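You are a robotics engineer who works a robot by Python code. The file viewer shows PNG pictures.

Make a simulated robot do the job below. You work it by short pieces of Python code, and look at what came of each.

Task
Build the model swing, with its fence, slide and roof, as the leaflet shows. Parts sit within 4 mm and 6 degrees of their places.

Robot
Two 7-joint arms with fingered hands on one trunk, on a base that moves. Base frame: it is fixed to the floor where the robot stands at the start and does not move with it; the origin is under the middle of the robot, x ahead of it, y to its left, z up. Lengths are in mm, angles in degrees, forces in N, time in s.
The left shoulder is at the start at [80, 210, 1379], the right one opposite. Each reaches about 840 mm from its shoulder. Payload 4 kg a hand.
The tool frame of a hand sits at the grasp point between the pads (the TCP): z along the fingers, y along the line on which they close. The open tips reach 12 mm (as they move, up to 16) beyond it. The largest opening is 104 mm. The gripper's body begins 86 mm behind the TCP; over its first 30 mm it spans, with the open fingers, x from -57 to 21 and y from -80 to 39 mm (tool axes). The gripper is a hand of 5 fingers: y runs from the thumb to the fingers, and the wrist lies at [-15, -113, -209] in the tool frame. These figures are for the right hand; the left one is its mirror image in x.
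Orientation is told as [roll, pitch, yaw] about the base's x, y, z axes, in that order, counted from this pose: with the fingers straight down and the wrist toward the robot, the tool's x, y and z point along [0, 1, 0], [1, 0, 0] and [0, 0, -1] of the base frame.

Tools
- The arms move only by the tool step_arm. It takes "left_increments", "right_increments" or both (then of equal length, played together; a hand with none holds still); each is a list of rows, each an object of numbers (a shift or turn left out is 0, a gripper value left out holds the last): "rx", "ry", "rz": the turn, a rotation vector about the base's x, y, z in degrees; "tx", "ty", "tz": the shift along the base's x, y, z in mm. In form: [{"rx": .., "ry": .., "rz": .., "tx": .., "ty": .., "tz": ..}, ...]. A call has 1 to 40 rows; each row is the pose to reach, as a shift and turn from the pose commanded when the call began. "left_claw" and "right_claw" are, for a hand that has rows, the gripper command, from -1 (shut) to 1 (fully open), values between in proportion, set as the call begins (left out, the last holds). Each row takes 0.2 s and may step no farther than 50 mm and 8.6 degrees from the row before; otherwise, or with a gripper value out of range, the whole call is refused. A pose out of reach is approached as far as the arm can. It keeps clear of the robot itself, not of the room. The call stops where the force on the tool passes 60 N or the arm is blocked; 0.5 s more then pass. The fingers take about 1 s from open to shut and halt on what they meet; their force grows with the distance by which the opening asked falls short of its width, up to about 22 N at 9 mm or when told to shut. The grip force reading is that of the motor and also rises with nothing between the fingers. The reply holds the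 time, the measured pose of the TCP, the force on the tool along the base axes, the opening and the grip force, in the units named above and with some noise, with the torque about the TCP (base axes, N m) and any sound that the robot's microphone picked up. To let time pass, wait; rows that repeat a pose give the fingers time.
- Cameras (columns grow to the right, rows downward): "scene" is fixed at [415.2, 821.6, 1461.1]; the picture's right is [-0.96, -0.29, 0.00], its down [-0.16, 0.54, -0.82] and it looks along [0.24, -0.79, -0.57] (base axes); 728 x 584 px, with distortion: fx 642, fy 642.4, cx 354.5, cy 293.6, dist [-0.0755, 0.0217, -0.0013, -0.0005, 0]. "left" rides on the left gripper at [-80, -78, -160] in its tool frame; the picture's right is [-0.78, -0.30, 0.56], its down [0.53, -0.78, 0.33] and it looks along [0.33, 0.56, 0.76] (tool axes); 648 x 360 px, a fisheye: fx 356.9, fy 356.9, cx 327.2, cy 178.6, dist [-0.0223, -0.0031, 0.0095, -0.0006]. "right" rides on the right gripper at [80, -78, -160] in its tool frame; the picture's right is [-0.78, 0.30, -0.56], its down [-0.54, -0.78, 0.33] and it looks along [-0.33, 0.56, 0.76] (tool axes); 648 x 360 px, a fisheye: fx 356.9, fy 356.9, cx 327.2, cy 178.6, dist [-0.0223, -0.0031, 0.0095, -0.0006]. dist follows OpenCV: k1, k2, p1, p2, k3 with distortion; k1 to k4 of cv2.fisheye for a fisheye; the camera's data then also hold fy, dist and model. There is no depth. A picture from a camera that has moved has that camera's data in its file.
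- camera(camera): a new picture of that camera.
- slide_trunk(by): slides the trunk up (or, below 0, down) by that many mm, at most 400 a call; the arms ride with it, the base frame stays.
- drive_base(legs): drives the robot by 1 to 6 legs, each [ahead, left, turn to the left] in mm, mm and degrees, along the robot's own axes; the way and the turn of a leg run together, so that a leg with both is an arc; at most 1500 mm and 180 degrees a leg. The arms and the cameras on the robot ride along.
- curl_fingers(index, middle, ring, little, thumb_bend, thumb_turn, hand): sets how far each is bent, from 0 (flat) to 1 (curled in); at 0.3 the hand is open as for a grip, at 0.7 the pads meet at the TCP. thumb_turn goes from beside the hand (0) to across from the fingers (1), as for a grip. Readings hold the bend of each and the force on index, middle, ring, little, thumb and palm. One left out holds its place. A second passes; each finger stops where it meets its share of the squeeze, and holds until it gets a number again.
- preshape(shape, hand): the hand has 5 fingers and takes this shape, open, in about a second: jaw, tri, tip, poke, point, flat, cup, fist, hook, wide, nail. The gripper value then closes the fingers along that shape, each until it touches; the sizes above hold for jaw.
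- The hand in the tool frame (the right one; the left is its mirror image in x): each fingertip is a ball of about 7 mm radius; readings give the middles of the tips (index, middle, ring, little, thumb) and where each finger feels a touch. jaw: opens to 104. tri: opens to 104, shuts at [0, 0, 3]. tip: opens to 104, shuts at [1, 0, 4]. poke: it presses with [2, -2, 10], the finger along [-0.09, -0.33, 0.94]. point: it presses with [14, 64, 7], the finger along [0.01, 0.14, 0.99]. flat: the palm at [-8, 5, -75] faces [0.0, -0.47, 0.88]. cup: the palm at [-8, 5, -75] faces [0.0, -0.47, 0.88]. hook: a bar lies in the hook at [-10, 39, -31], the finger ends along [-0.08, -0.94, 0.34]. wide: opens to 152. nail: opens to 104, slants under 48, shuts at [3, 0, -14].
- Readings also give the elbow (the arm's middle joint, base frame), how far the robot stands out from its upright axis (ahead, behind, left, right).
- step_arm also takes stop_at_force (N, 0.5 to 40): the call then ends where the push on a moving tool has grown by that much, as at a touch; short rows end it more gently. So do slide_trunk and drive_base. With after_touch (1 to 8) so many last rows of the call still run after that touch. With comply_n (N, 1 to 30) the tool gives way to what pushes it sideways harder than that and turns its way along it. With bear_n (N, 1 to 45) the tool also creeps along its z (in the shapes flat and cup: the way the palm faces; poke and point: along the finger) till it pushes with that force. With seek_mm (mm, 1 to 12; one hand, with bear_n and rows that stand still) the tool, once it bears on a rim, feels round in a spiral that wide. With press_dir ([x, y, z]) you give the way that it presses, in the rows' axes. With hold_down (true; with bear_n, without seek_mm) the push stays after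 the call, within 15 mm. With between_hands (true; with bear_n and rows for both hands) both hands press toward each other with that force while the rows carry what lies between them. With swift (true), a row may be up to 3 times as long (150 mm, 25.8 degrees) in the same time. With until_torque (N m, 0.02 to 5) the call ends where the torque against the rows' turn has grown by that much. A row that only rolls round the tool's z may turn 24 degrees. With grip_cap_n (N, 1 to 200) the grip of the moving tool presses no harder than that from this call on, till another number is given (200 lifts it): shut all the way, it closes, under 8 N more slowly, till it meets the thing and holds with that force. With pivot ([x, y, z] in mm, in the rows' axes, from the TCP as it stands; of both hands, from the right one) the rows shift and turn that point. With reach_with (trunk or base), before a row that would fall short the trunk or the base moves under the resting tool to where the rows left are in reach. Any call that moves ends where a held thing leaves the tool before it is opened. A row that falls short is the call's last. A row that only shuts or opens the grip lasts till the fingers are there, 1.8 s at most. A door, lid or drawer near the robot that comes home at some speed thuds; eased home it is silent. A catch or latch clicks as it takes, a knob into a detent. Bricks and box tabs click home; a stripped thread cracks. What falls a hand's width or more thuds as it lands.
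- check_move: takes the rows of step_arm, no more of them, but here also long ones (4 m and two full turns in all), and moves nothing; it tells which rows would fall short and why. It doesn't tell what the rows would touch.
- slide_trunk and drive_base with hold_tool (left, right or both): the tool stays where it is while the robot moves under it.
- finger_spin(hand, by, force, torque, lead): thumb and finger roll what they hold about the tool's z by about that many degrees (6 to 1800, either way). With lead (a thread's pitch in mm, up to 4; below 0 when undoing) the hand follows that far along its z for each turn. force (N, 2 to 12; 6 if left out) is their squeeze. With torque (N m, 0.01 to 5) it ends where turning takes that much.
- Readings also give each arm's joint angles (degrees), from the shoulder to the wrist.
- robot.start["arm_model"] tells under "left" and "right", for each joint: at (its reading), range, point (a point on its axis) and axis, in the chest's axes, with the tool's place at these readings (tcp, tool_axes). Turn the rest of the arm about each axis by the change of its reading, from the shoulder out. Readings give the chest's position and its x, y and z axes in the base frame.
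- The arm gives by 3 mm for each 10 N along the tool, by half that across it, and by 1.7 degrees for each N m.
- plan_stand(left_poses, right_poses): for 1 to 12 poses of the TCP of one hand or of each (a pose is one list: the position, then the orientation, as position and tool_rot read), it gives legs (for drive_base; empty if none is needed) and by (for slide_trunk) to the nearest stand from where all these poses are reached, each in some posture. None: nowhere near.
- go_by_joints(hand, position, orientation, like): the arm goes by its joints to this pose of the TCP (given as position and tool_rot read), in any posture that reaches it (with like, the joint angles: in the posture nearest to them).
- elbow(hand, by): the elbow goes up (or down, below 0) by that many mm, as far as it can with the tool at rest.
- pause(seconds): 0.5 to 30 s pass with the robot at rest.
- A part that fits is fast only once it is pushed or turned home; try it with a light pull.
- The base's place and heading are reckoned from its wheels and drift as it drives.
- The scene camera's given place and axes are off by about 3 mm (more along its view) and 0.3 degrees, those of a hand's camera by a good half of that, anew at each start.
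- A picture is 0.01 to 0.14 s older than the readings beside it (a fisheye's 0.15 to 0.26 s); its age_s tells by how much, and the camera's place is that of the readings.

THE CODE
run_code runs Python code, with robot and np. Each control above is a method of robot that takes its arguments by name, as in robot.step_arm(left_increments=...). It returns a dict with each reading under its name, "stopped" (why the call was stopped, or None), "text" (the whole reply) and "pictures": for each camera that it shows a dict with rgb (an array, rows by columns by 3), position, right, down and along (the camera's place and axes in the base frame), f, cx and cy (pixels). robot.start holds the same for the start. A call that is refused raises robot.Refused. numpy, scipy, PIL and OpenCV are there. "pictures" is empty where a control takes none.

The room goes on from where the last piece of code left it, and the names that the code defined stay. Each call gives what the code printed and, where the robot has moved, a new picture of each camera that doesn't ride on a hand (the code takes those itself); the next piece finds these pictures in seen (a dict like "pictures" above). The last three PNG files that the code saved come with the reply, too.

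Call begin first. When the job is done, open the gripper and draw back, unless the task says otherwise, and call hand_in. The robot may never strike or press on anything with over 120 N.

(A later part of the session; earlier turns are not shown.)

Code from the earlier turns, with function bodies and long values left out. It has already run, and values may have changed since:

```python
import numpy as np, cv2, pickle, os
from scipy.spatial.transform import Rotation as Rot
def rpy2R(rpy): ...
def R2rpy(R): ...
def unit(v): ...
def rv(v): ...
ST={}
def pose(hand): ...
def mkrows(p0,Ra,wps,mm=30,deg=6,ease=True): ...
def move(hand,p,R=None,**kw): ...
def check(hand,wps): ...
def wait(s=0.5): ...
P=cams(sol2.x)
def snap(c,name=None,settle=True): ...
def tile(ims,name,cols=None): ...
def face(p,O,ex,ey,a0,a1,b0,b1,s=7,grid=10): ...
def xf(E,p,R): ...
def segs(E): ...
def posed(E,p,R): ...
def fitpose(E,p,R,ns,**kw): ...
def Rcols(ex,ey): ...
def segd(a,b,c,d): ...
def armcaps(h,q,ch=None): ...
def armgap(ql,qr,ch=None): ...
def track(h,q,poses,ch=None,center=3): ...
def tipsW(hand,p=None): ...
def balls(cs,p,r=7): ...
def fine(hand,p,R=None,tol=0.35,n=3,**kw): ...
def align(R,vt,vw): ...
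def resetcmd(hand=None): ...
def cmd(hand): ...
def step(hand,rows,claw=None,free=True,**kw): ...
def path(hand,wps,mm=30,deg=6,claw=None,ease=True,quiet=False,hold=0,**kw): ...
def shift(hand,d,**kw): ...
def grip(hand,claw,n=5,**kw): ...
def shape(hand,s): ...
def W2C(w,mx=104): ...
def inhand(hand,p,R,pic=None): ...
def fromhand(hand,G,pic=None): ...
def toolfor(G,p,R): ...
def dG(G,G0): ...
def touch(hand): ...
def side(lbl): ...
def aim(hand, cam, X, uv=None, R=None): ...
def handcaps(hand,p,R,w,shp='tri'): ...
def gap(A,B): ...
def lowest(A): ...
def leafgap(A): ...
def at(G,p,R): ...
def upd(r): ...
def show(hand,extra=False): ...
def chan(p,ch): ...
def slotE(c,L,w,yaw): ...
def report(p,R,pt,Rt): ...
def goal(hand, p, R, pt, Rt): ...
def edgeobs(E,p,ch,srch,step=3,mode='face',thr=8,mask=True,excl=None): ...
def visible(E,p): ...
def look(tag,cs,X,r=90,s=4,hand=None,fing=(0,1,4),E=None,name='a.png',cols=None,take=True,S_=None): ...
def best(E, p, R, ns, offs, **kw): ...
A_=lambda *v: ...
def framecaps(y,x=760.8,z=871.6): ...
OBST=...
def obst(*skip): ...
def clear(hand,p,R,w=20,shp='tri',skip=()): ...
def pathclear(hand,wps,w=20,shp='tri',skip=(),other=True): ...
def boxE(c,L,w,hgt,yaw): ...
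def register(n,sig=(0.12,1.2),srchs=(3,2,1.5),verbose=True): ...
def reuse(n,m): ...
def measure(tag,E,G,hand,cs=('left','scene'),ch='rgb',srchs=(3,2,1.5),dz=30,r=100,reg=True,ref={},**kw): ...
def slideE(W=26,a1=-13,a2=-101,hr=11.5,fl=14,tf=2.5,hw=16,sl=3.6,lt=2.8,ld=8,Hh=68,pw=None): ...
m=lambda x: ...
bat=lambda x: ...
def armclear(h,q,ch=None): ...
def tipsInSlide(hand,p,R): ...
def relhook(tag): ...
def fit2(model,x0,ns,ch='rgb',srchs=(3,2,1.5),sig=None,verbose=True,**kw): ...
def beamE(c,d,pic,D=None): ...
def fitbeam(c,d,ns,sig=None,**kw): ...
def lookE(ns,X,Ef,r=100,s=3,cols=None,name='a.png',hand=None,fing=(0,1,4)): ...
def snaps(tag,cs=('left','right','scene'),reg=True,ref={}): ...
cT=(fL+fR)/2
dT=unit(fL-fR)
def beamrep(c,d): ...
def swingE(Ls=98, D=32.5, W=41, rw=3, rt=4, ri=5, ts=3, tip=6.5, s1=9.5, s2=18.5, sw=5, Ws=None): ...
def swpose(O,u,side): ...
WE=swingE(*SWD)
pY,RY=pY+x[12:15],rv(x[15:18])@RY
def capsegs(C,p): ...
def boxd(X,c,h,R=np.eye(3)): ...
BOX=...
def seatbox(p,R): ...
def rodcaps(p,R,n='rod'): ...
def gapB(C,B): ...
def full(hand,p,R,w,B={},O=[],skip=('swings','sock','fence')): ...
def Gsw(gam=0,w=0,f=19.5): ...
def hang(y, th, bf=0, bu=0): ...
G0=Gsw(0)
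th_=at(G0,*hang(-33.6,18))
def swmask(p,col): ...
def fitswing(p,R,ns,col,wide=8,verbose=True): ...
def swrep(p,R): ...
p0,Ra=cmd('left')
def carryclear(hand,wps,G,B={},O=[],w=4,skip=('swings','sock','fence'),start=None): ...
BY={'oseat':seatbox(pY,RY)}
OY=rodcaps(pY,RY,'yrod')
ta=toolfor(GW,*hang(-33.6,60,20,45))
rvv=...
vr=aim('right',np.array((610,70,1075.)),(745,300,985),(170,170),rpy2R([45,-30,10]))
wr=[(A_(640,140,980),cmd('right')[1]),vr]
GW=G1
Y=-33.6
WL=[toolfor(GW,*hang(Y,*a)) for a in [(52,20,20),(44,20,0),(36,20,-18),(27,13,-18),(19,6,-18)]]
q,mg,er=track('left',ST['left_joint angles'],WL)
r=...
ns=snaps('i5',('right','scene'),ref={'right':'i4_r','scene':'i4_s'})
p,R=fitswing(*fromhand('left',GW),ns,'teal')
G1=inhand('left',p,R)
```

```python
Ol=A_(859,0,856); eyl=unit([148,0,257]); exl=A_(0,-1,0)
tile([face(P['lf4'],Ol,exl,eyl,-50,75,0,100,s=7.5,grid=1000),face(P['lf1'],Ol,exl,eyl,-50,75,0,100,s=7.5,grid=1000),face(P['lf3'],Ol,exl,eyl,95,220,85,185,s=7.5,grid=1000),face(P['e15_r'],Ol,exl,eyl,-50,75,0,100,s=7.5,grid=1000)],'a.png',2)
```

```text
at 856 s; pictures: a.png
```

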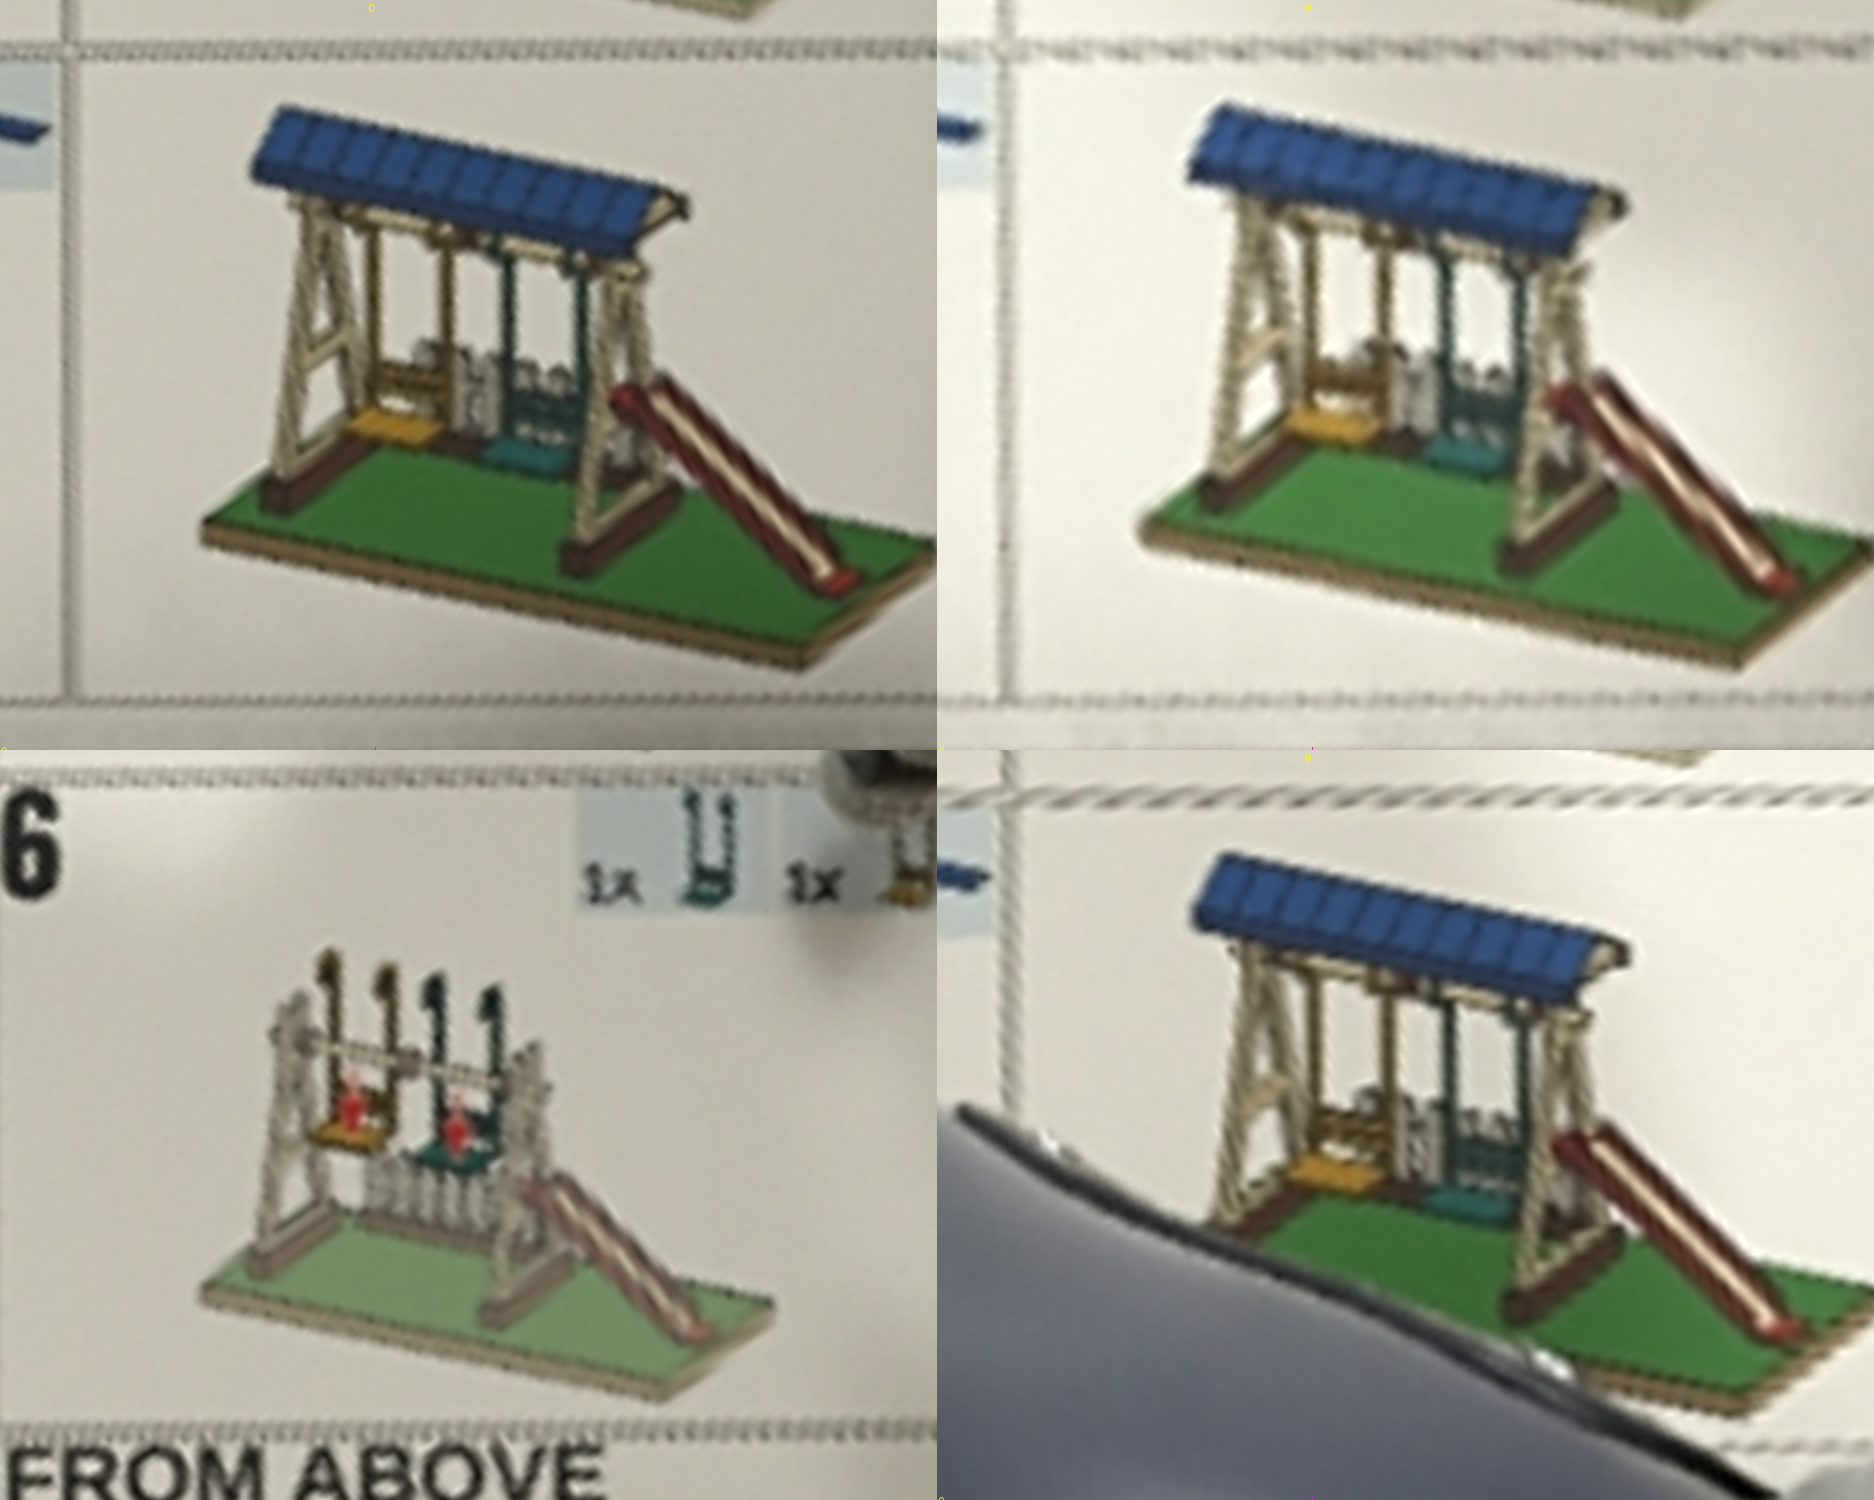

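```python
GW=G1; Y=-33.5
r=move('left',*toolfor(GW,*hang(Y,18,0,-14)),mm=1.2,deg=0.4,stop_at_force=2)
ns=snaps('i6',('right','scene'),ref={'right':'i4_r','scene':'i4_s'})
p,R=fitswing(*fromhand('left',GW),ns,'teal',wide=4); G1=inhand('left',p,R); dG(G1,GW); swrep(p,R); print(ST['left_mean force'])
lookE(ns,p+R@[0,-10,0],lambda p_:xf(WE,p,R)+beamE(cT,dT,p_),r=60,s=7)
```

```text
left pos [717.9, 298.0, 930.0] rot [-4.4, 70.1, 176.7] F [0.9, 0.6, -0.1] w 0.2 gf 9.5 ff [5.4, 5.1, 0.1, 0.0, 10.6, 0.0] 
   touch [[-8.4, 1.8, 4.0], [8.4, 2.3, 4.2], None, None, [-0.7, -1.0, 4.2]] tips [[-9.5, 7.0, 3.5], [8.8, 6.4, 3.9], [-1.6, -5.7, 3.0]]
   err [-1.4  1.9 -0.8] 0.3 deg
fit [0.31, -0.15, -0.56, 0.28, -0.05, 0.2] 
  sd [0.06, 0.07, 0.05, 0.08, 0.06, 0.1] {'i6_r': (290, 0.32), 'i6_s': (336, 0.23)}
in-hand change: shift [ 1.5 -0.9  0.9] turn (tool axes) [-0.1  0.9 -0.1]
y -51.6 beam at f -0.0 u -13.6 | y -14.7 beam at f 0.6 u -13.5 | centre y -33.1 slant 18.3  w-axis [0.4 0.  0.9]
[0.22, -0.08, 0.14]
at 859 s; pictures: scene, a.png
```

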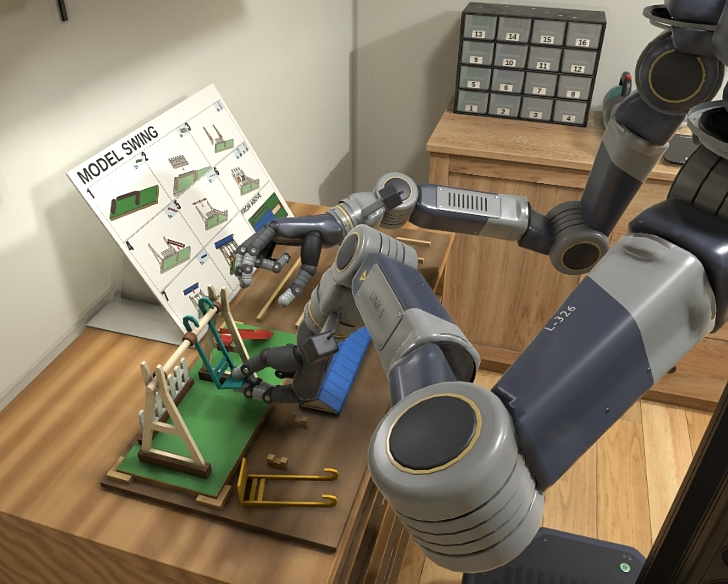

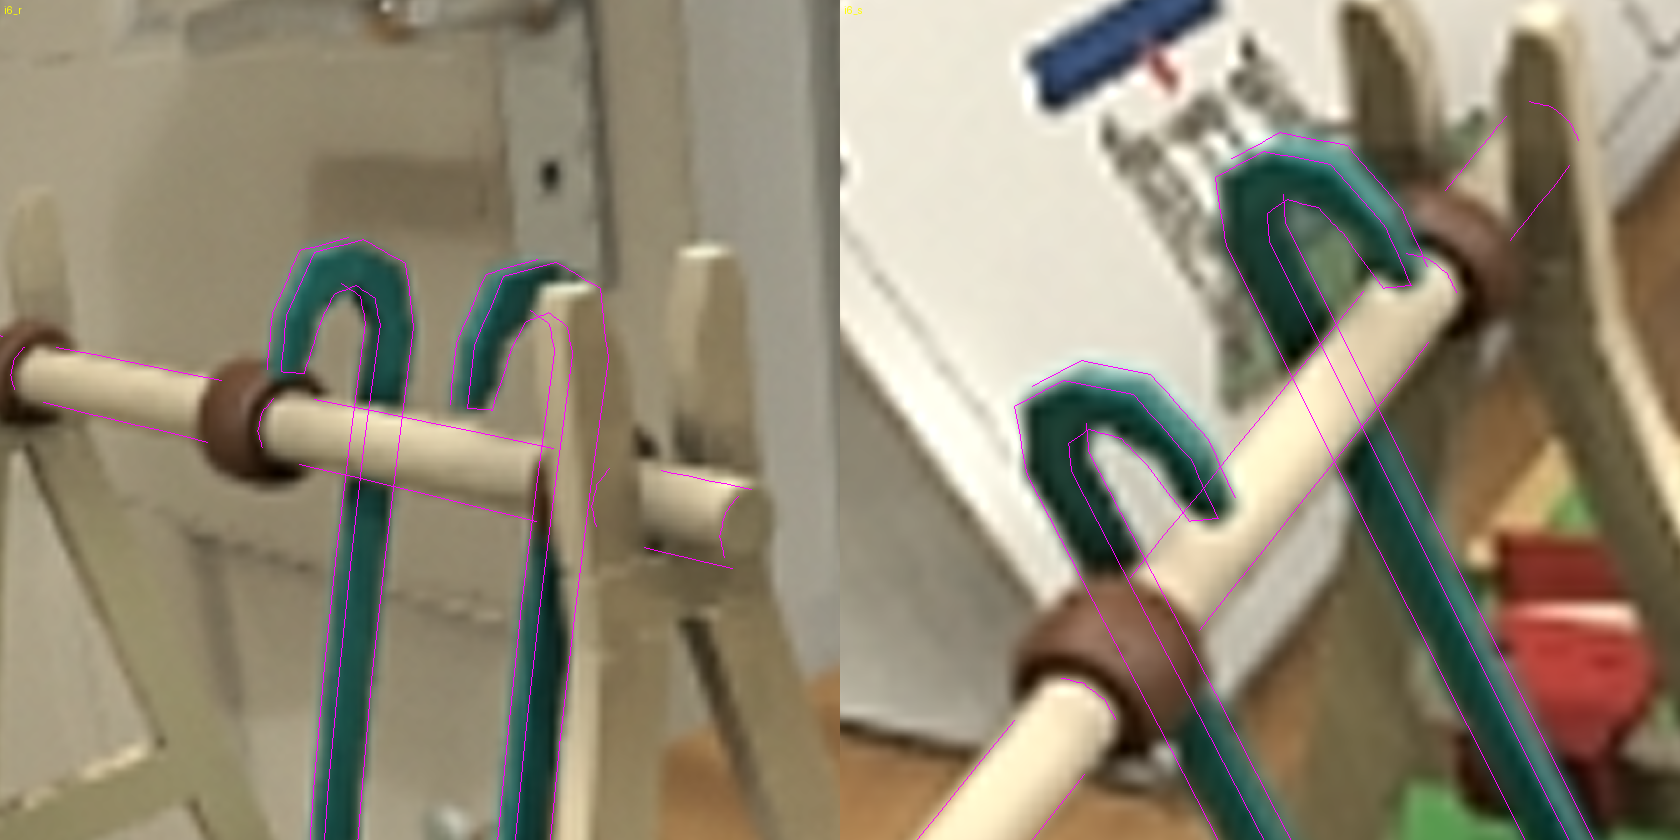

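```python
GW=G1
r=shift('left',-R[:,1]*12.6+R[:,0]*0.3+[0,-0.3,0],mm=1.0,ease=False,stop_at_force=1.8)
ns=snaps('i7',('right','scene'),ref={'right':'i4_r','scene':'i4_s'})
p,R=fitswing(*fromhand('left',GW),ns,'teal',wide=4); G1=inhand('left',p,R); dG(G1,GW); swrep(p,R); print(ST['left_mean force'])
lookE(ns,p+R@[0,-10,0],lambda p_:xf(WE,p,R)+beamE(cT,dT,p_),r=60,s=7)
print(full('left',*pose('left'),14,BY,OY))
```

```text
left pos [715.6, 295.5, 919.1] rot [-4.4, 70.1, 176.7] F [-0.2, 0.1, -0.2] w 0.2 gf 10.2 ff [5.7, 4.6, 0.2, 0.0, 10.2, 0.1] 
   touch [[-8.8, 1.6, 3.7], [8.8, 2.1, 4.5], None, None, [-1.3, -1.3, 3.9]] tips [[-9.5, 7.0, 3.5], [8.9, 7.2, 2.9], [-1.6, -5.7, 3.0]]
   err [ 0.8 -0.7  0.3] 0.2 deg
fit [0.46, -0.18, -0.67, 0.35, 0.13, 0.04] 
  sd [0.07, 0.08, 0.05, 0.08, 0.06, 0.1] {'i7_r': (299, 0.31), 'i7_s': (344, 0.24)}
in-hand change: shift [-0.5  0.8 -1. ] turn (tool axes) [ 0.1 -0.2  0.6]
y -53.5 beam at f 0.2 u -1.6 | y -16.5 beam at f 0.8 u -2.0 | centre y -35.0 slant 18.3  w-axis [-0.3 -0.   1. ]
[0.02, 0.06, -0.41]
((9.4, 'md2', 'V2'), (22.3, 'md0', 'leg255'))
at 862 s; pictures: scene, a.png
```

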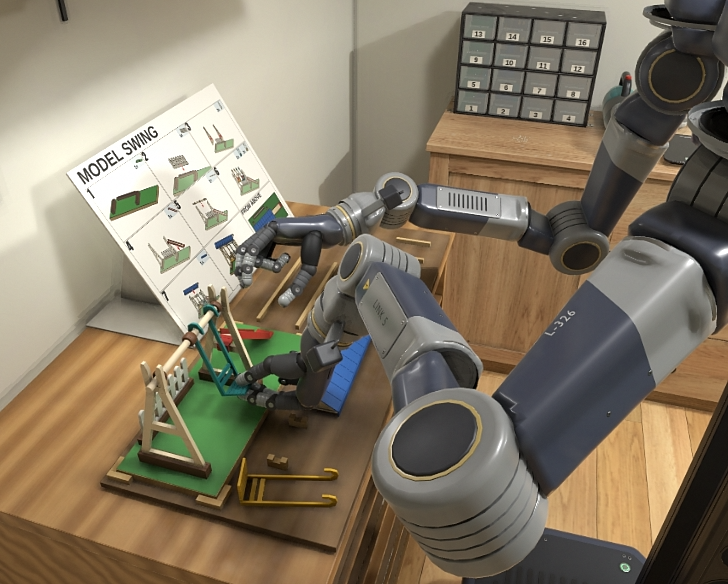

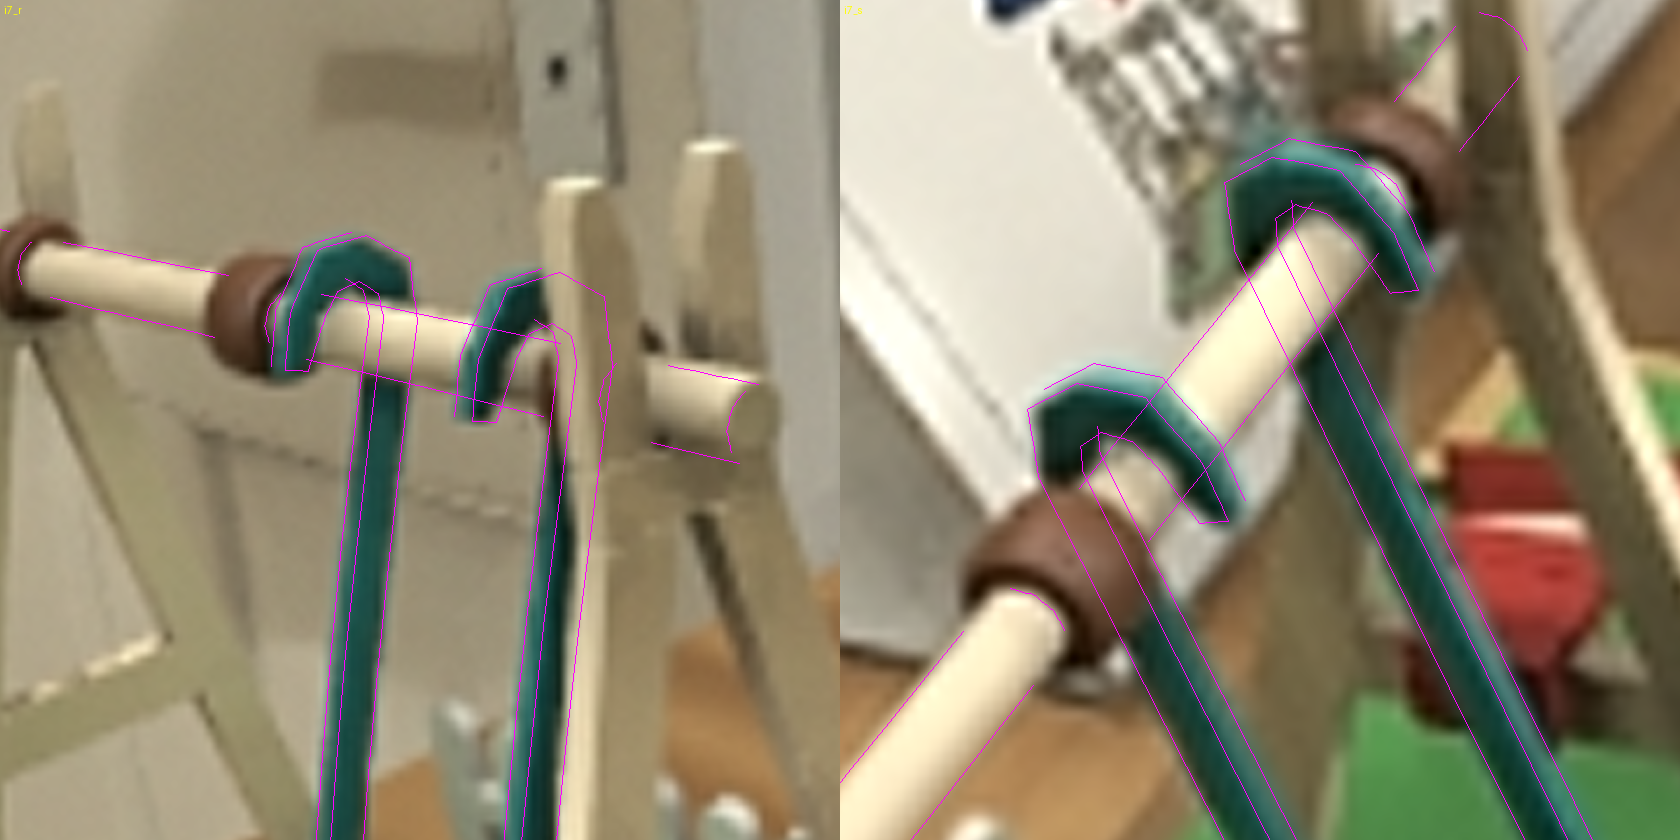

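```python
GW=G1
r=shift('left',-R[:,1]*1.0+[0,1.5,0],mm=0.5,ease=False,stop_at_force=1.8,hold=1)
ns=snaps('i8',('right','scene'),ref={'right':'i4_r','scene':'i4_s'})
p,R=fitswing(*fromhand('left',GW),ns,'teal',wide=3); swrep(p,R); print(ST['left_mean force'])
```

```text
left pos [715.3, 298.4, 919.4] rot [-4.3, 70.3, 176.7] F [1.0, -0.7, 0.8] w 0.2 gf 9.8 ff [6.0, 4.2, 0.0, 0.1, 11.3, 0.1] 
   touch [[-8.1, 1.3, 4.9], [8.7, 1.7, 4.1], None, None, [0.6, -0.7, 4.1]] tips [[-8.1, 7.8, 3.8], [8.9, 7.2, 2.9], [-0.4, -6.3, 2.2]]
   err [0.7 0.9 1.5] 0.2 deg
fit [0.38, -0.25, -0.73, 0.37, 0.15, 0.09] 
  sd [0.06, 0.07, 0.05, 0.08, 0.06, 0.1] {'i8_r': (302, 0.3), 'i8_s': (338, 0.23)}
y -51.0 beam at f -1.0 u -0.9 | y -14.0 beam at f -0.7 u -1.2 | centre y -32.5 slant 18.0  w-axis [-0.2 -0.   0.6]
[0.56, 0.01, 0.8]
at 864 s; pictures: scene
```

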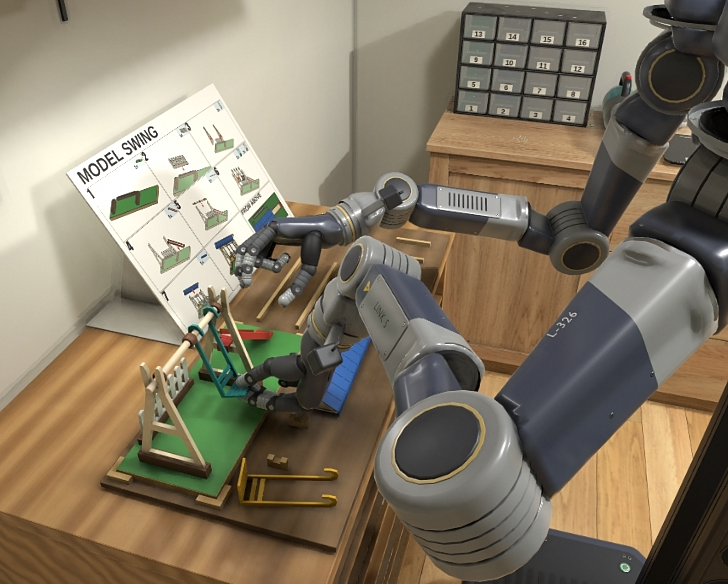

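```python
grip('left',W2C(12),5)
wait(2)
snap('scene','tmp'); 
pL,RL_=cmd('left')
move('left',pL-RL_[:,2]*25+[0,0,6],None,mm=6,stop_at_force=2.5)
wait(2)
ns=snaps('i9',('right','scene'),ref={'right':'i4_r','scene':'i4_s'})
p,R=fitswing(*hang(-33,0),ns,'teal',wide=8); swrep(p,R)
lookE(ns,p+R@[0,-45,0],lambda p_:xf(WE,p,R)+beamE(cT,dT,p_),r=110,s=4)
```

```text
left pos [715.2, 298.5, 919.3] rot [-4.4, 70.1, 176.8] F [-0.6, 0.0, 0.5] w 12.4 gf 0.1 ff [0.0, 0.0, 0.0, 0.1, 0.1, 0.0] 
left pos [690.3, 297.9, 933.7] rot [-4.3, 70.1, 176.7] F [0.3, 0.0, 0.0] w 12.4 gf 0.0 ff [0.0, 0.0, 0.0, 0.0, 0.0, 0.0] 
   err [-0.9  0.8  1.1] 0.2 deg
fit [0.38, 0.31, -0.31, 0.31, 0.27, -0.14] 
  sd [0.07, 0.09, 0.06, 0.08, 0.07, 0.12] {'i9_r': (258, 0.38), 'i9_s': (352, 0.3)}
y -51.1 beam at f 0.3 u -1.0 | y -14.1 beam at f 0.4 u -1.0 | centre y -32.6 slant -0.8  w-axis [-0.1 -0.   0.3]
at 874 s; pictures: scene, a.png
```

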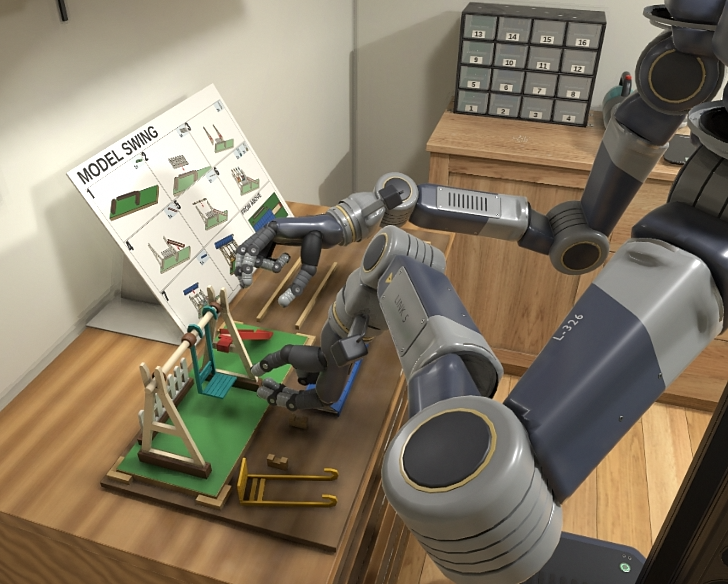

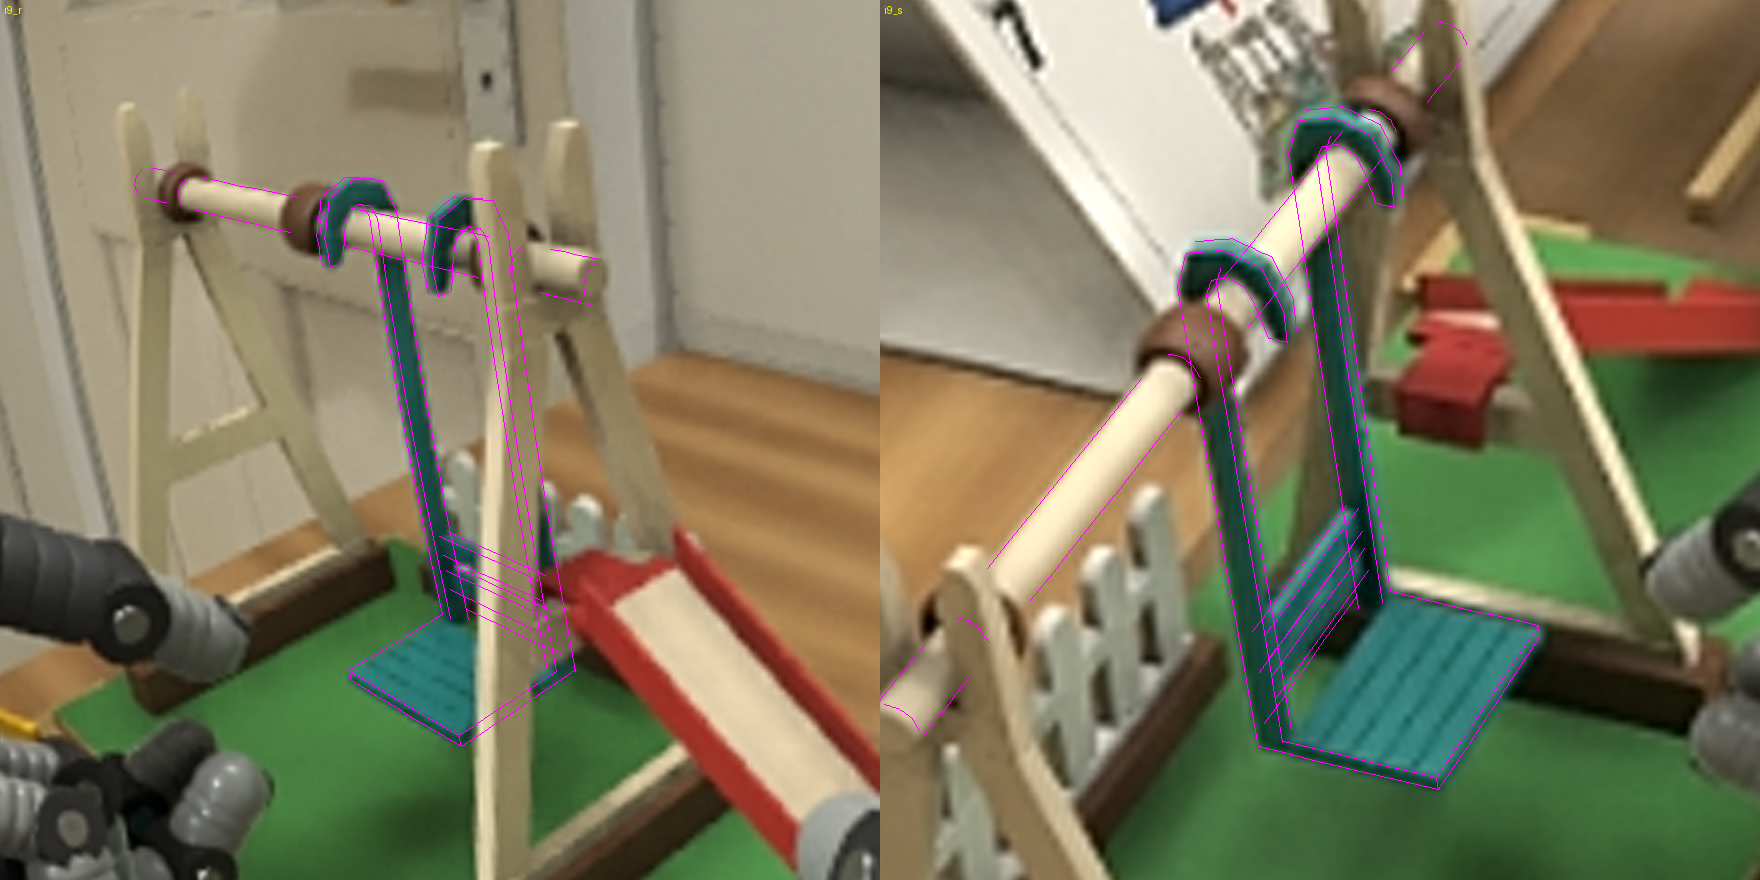

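```python
pTf,RTf=p,R
BT={'oseat':seatbox(pTf,RTf)}; OT=rodcaps(pTf,RTf,'trod'); OBST['teal']=OT+[(pTf+RTf@[21,-97.4,-17],pTf+RTf@[21,-97.4,17],4,'tseat')]
tp=at(G0,pY,RY); p0,Ra=cmd('left')
R1=rv([0,35,0])@Ra if (rv([0,35,0])@Ra)[2,2]<Ra[2,2] else rv([0,-35,0])@Ra
rvv=Rot.from_matrix(tp[1]@R1.T).as_rotvec(degrees=True); print(rvv)
if rvv[2]<0: rvv=-unit(rvv)*(360-np.linalg.norm(rvv))
WL=[(A_(650,305,965),Ra),(A_(620,320,985),R1)]+[(A_(620,320,985)+A_(10,70,0)*f,rv(rvv*f)@R1) for f in (0.25,0.5,0.75,1)]+[(tp[0]+[-12,-3,50],tp[1]),(tp[0]+[0,0,20],tp[1])]
q,mg,er=track('left',ST['left_joint angles'],WL+[tp]); print(q.round(),mg,er); check('left',WL+[tp]); pathclear('left',WL,16)
```

```text
[  49.7    9.2 -156.3]
[ 69.  50. -92. 102.  23. -71.  49.] 21.302835251256425 3.277751430536795e-13
left hand would fall short: row 6, 7, 8, 9 (row 6: the arm would meet the robot's body; short by 6.0 mm and 104.0 degrees; another posture of the arm reaches the last pose; with reach_with the robot looks for a place from which the rows are in reach)
left fingertips at the last pose, as now bent (base frame): [[688.0, 401.0, 884.0], [683.0, 418.0, 884.0], [660.0, 428.0, 944.0], [655.0, 438.0, 950.0], [660.0, 402.0, 885.0]]
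least gap (np.float64(9.9), 'ix0', 'yseat', [673.0, 406.0, 909.0]) lowest (np.float64(898.0), 'th0')
at 874 s; pictures: scene
```

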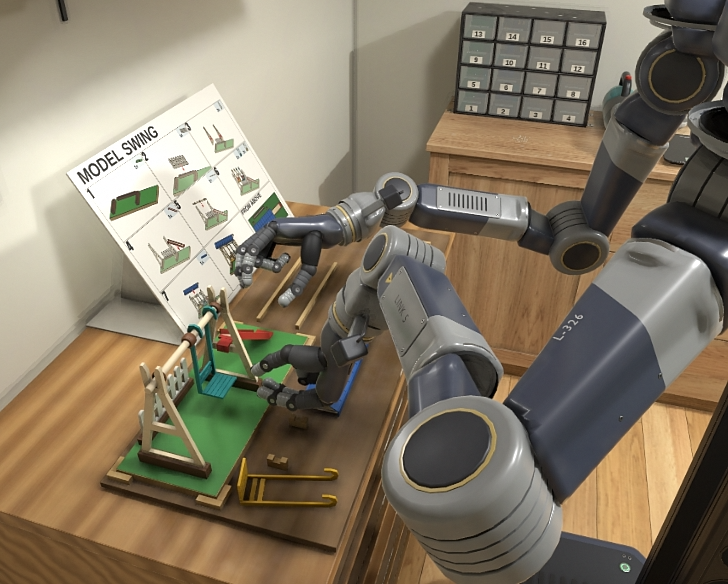

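```python
path('left',WL[:4],mm=25,deg=7,claw=W2C(17)); show('left',True)
r=check('left',WL[4:]+[tp])
if r['text'].startswith('every row'):
    path('left',WL[4:],mm=20,deg=7); show('left',True)
    ns=snaps('j1',('left','right','scene'),reg=False,ref={'right':'i4_r','scene':'i4_s'})
    p,R=fitpose(WE,pY,RY,['j1_l'],ch='rgb',srchs=(4,2.5,1.5),sig=[2,2,0.3,0.2,0.2,0.5]); print('left sees yellow shifted',(p-pY).round(1))
    lookE(ns,tp[0]+[-5,0,5],lambda p_:xf(WE,p,R),r=90,s=3.4,hand='left')
```

```text
left pos [623.5, 355.1, 985.0] rot [20.1, 17.5, -76.1] F [0.0, 0.1, 0.5] w 16.2 gf 0.0 ff [0.0, 0.1, 0.0, 0.0, 0.1, 0.0] 
   err [-1.5  0.1  0. ] 0.4 deg
left pos [623.5, 355.1, 985.0] rot [20.1, 17.5, -76.1] F [0.0, 0.1, 0.5] w 16.2 gf 0.0 ff [0.0, 0.1, 0.0, 0.0, 0.1, 0.0] 
   q [63.8, 62.6, -77.2, 110.1, 66.5, -83.7, -46.7] elbow [348.9, 575.9, 1101.8] chest [172.6, 120.0, 1244.1]
every row is in reach
left fingertips at the last pose, as now bent (base frame): [[692.0, 403.0, 885.0], [687.0, 419.0, 885.0], [661.0, 428.0, 945.0], [656.0, 438.0, 951.0], [659.0, 402.0, 886.0]]
left pos [673.7, 406.2, 908.7] rot [-0.2, 0.1, 16.1] F [0.0, 0.0, -1.0] w 16.2 gf 0.0 ff [0.0, 0.0, 0.1, 0.0, 0.0, 0.0] 
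   err [ 0.7  0.1 -0.3] 0.4 deg
left pos [673.7, 406.2, 908.7] rot [-0.2, 0.1, 16.1] F [0.0, 0.0, -1.0] w 16.2 gf 0.0 ff [0.0, 0.0, 0.1, 0.0, 0.0, 0.0] 
   q [65.8, 37.3, -75.2, 104.0, 17.1, -79.6, 35.1] elbow [304.5, 499.4, 1004.2] chest [172.7, 119.9, 1244.2]
fit [0.35, 0.53, -0.69, 0.02, 0.0, -0.0] 
  sd [0.13, 0.16, 0.4, 0.16, 0.15, 0.08] {'j1_l': (189, 0.15)}
left sees yellow shifted [ 0.4  0.5 -0.7]
at 888 s; pictures: scene, a.png
```

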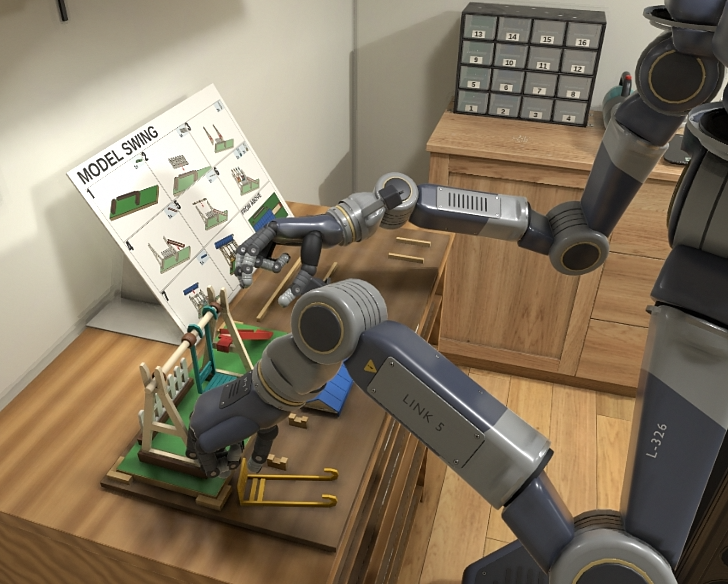

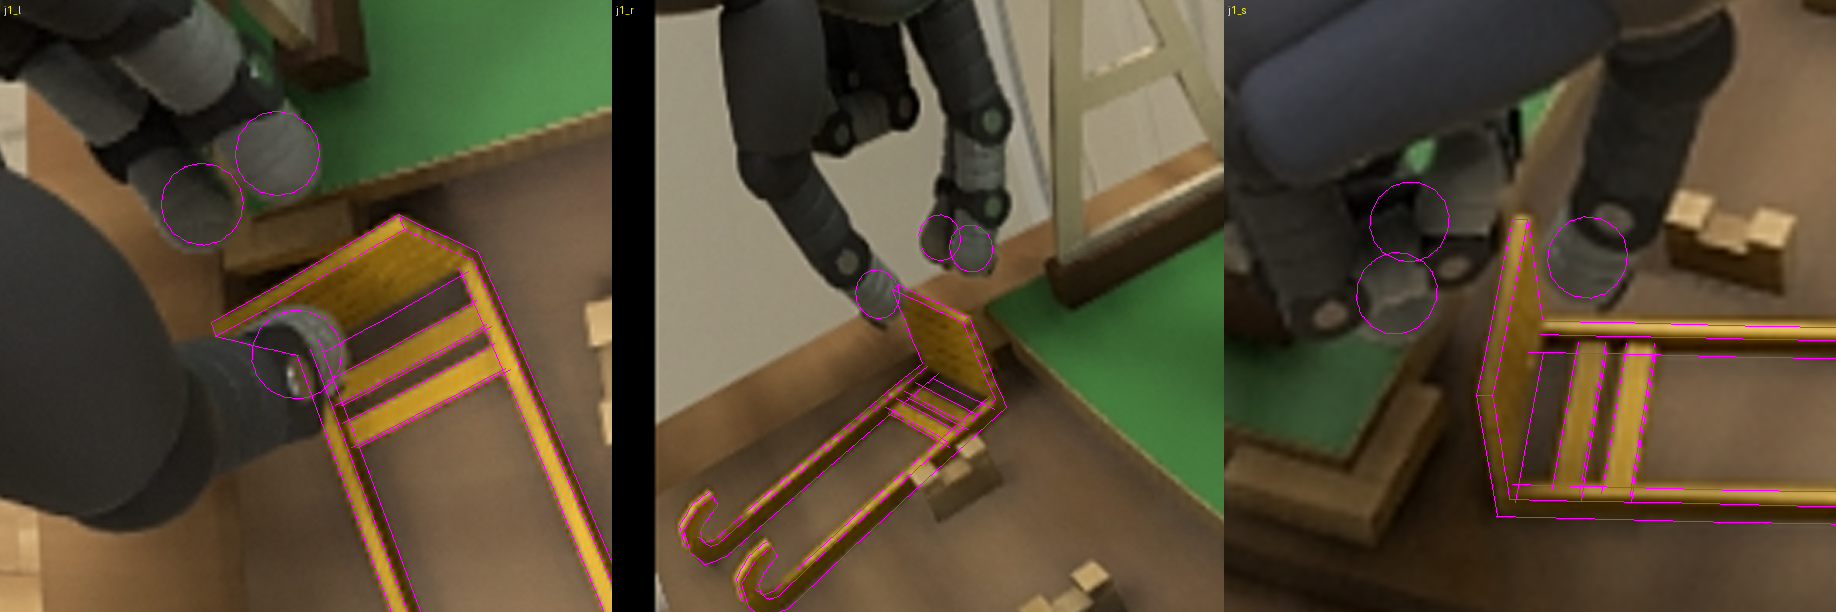

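```python
tg=at(G0,pY+[0.2,0.4,-0.3],RY); tg=(tg[0]+tg[1][:,1]*0.3,tg[1])
r=move('left',*tg,mm=3,stop_at_force=2.5)
if not r['stopped']:
    grip('left',-1,7,grip_cap_n=6); grip('left',-1,3,grip_cap_n=10)
    GW=inhand('left',pY+[0.2,0.4,-0.3],RY)
    path('left',[(cmd('left')[0]+[-1,0,8],None),(cmd('left')[0]+[-8,-2,25],None)],mm=5)
    ns=snaps('j2',('right','scene'),reg=False,ref={'right':'i4_r','scene':'i4_s'})
    p,R=fitswing(*fromhand('left',GW),ns,'yel'); G1=inhand('left',p,R); dG(G1,GW); GW=G1
    lookE(ns,p+R@[0,-50,0],lambda p_:xf(WE,p,R),r=100,s=4)
```

```text
left pos [673.3, 407.8, 889.7] rot [-0.1, 0.0, 16.1] F [0.0, -0.6, 0.4] w 16.2 gf 0.0 ff [0.0, 0.1, 0.0, 0.0, 0.0, 0.0] 
   err [-0.2  1.2  1. ] 0.3 deg
left pos [673.3, 407.8, 889.6] rot [-0.2, 0.0, 16.1] F [0.7, -0.2, -0.3] w 0.0 gf 5.7 ff [3.1, 2.9, 0.1, 0.0, 6.0, 0.0] 
   touch [[-8.9, 0.1, 4.0], [9.1, 0.1, 4.4], None, None, [0.2, -3.2, 2.1]] tips [[-9.4, 5.1, 3.9], [9.0, 5.4, 4.1], [-0.5, -9.1, 3.2]]
left pos [673.3, 407.8, 889.7] rot [-0.2, 0.0, 16.1] F [0.3, 0.3, 0.9] w 0.0 gf 9.6 ff [4.8, 4.3, 0.0, 0.1, 9.0, 0.0] 
   touch [[-7.8, -0.2, 3.3], [9.1, 0.2, 3.4], None, None, [-0.3, -3.0, 2.8]] tips [[-8.1, 4.9, 5.3], [9.0, 5.4, 4.1], [-0.1, -7.9, 2.5]]
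left pos [665.3, 404.1, 913.9] rot [-0.2, 0.0, 16.0] F [0.7, -0.7, -1.0] w 0.0 gf 9.8 ff [4.5, 4.3, 0.0, 0.0, 9.0, 0.0] 
   touch [[-9.0, 0.0, 3.7], [9.6, -0.2, 4.6], None, None, [0.0, -3.0, 2.9]] tips [[-8.1, 4.9, 5.3], [9.0, 5.4, 4.1], [-0.1, -7.9, 2.5]]
   err [-0.1 -0.8 -0.1] 0.2 deg
fit [0.8, -0.45, 0.23, 0.25, -0.4, 0.4] 
  sd [0.05, 0.06, 0.05, 0.09, 0.06, 0.07] {'j2_r': (278, 0.21), 'j2_s': (332, 0.17)}
in-hand change: shift [ -0.8  -2.  -11.4] turn (tool axes) [ 5.7  1.4 -0.9]
at 896 s; pictures: scene, a.png
```

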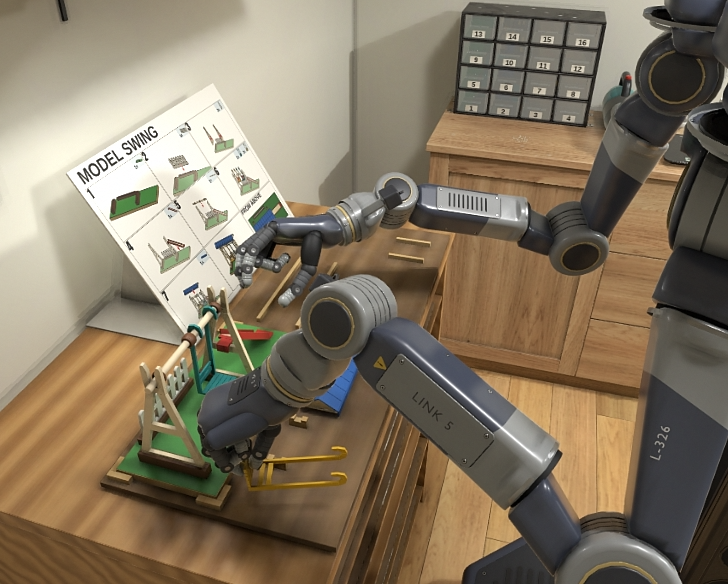

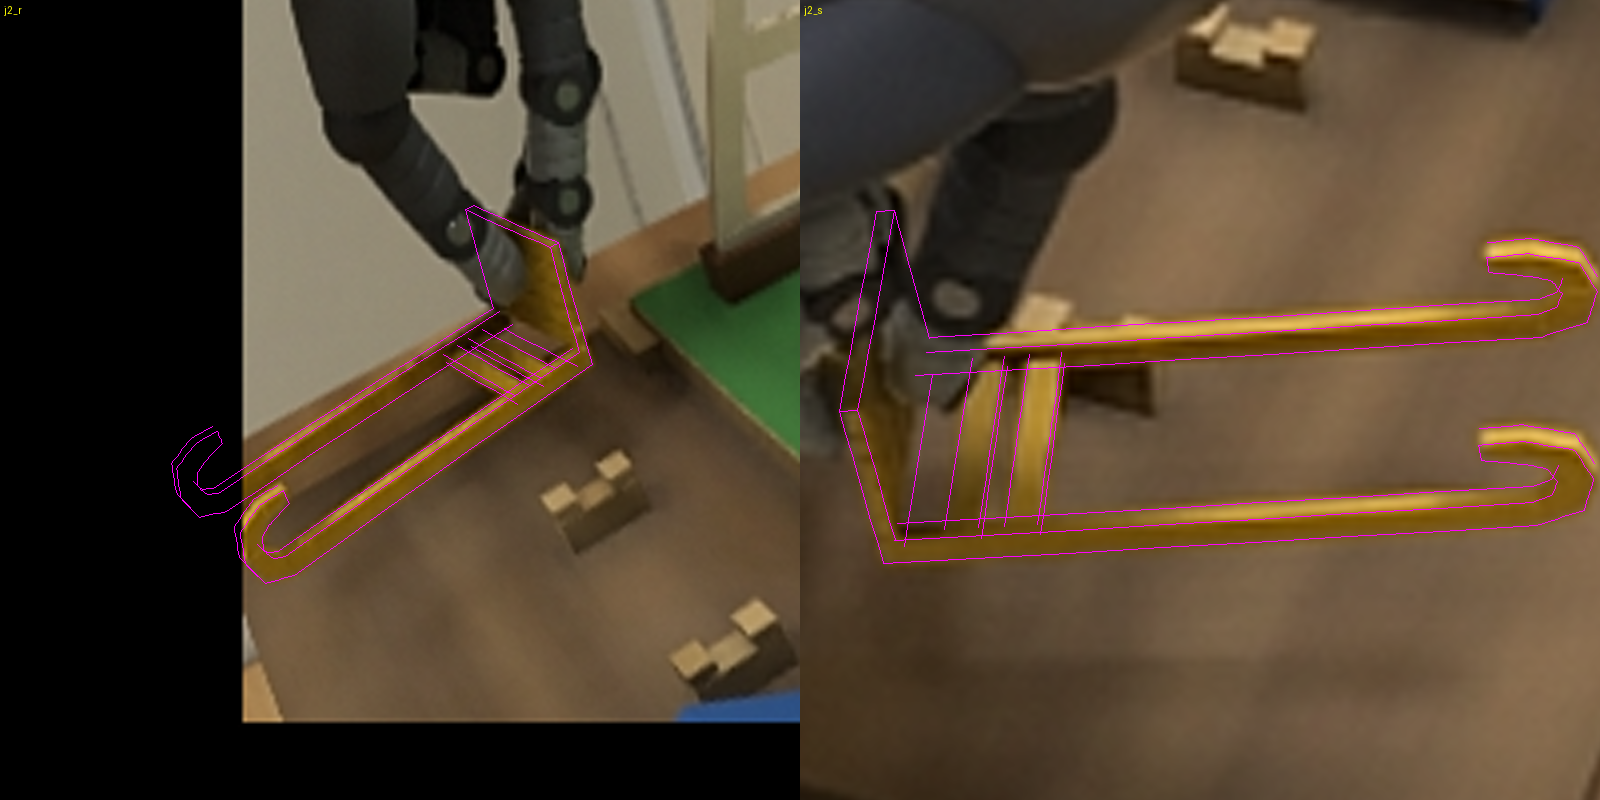

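```python
OBST['swings']=[]; Y=33.5
p0,Ra=cmd('left'); ta=toolfor(GW,*hang(Y,60,20,45))
rvv=Rot.from_matrix(ta[1]@Ra.T).as_rotvec(degrees=True); print(rvv)
if rvv[2]>0: rvv=-unit(rvv)*(360-np.linalg.norm(rvv))
WL=[(A_(650,395,950),Ra),(A_(615,380,995),Ra)]+[(A_(615,380,995)+A_(-15,-16,-35)*f,rv(rvv*f)@Ra) for f in (0.25,0.5,0.75,1)]+[ta]
q,mg,er=track('left',ST['left_joint angles'],WL); print(q.round(),mg,er); r=check('left',WL[:4]); carryclear('left',WL,GW,BT,OT)
if r['text'].startswith('every row') and er<1:
    path('left',WL[:4],mm=18,deg=6); show('left',True)
    r=check('left',WL[4:])
```

```text
[-34.6  -7.4 160.7]
[  45.   83.  -98.   86.   91.  -92. -137.] 15.26682325448624 3.4693117685644956e-13
every row is in reach
left fingertips at the last pose, as now bent (base frame): [[602.0, 368.0, 970.0], [618.0, 370.0, 975.0], [619.0, 363.0, 1046.0], [629.0, 365.0, 1055.0], [607.0, 381.0, 976.0]]
swing (13.0, 'rodhook', 'leg406') hand (31.8, 'md2', 'leg406')
left pos [608.6, 371.3, 977.6] rot [13.5, 12.9, -79.1] F [0.3, 0.3, -0.9] w 0.0 gf 10.3 ff [5.0, 4.4, 0.0, 0.0, 9.3, 0.0] 
   touch [[-8.4, 0.1, 4.2], [7.7, -0.4, 3.5], None, None, [-0.3, -3.0, 3.0]] tips [[-9.4, 3.9, 3.5], [7.9, 5.2, 4.1], [-0.1, -7.9, 2.5]]
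   err [ 1.1 -0.7  0.1] 0.2 deg
left pos [608.6, 371.3, 977.6] rot [13.5, 12.9, -79.1] F [0.3, 0.3, -0.9] w 0.0 gf 10.3 ff [5.0, 4.4, 0.0, 0.0, 9.3, 0.0] 
   touch [[-8.4, 0.1, 4.2], [7.7, -0.4, 3.5], None, None, [-0.3, -3.0, 3.0]] tips [[-9.4, 3.9, 3.5], [7.9, 5.2, 4.1], [-0.1, -7.9, 2.5]]
   q [68.1, 59.1, -73.8, 106.3, 74.4, -87.4, -54.8] elbow [324.7, 572.2, 1083.0] chest [173.9, 121.0, 1243.1]
every row is in reach
left fingertips at the last pose, as now bent (base frame): [[633.0, 372.0, 926.0], [633.0, 355.0, 925.0], [613.0, 336.0, 991.0], [612.0, 324.0, 997.0], [644.0, 363.0, 932.0]]
at 905 s; pictures: scene
```

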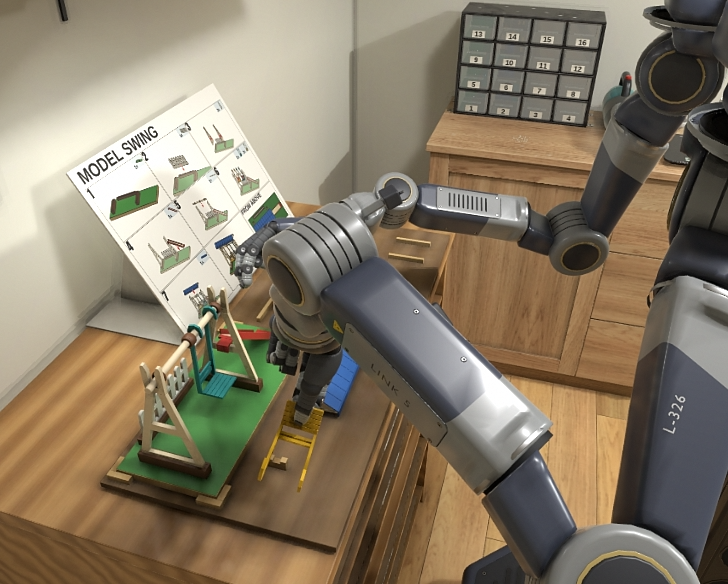

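```python
path('left',WL[4:-1],mm=18,deg=6)
ns=snaps('j3',('right','scene'),reg=False,ref={'right':'i4_r','scene':'i4_s'})
p,R=fitswing(*fromhand('left',GW),ns,'yel'); G1=inhand('left',p,R); dG(G1,GW); swrep(p,R)
lookE(ns,p+R@[0,-35,0],lambda p_:xf(WE,p,R)+beamE(cT,dT,p_),r=110,s=4)
```

```text
left pos [599.5, 363.9, 960.4] rot [-2.1, 24.2, 179.5] F [-0.1, 0.2, 0.9] w 0.0 gf 9.9 ff [4.7, 3.9, 0.1, 0.0, 8.6, 0.0] 
   touch [[-9.0, 0.1, 3.8], [9.7, 0.5, 4.3], None, None, [0.2, -3.1, 2.4]] tips [[-8.6, 4.8, 4.5], [9.6, 5.1, 3.5], [-0.1, -7.9, 2.5]]
   err [-0.5 -0.1  0.4] 0.3 deg
fit [-0.04, -0.09, -0.1, 0.28, 0.11, 0.1] 
  sd [0.07, 0.07, 0.06, 0.08, 0.05, 0.08] {'j3_r': (290, 0.33), 'j3_s': (246, 0.22)}
in-hand change: shift [ 2.7  1.1 -0.6] turn (tool axes) [ 0.1 -0.7  1.7]
y 13.8 beam at f -23.8 u 64.2 | y 50.8 beam at f -24.2 u 63.0 | centre y 32.3 slant 60.2  w-axis [-1.5 -0.   1.3]
at 911 s; pictures: scene, a.png
```

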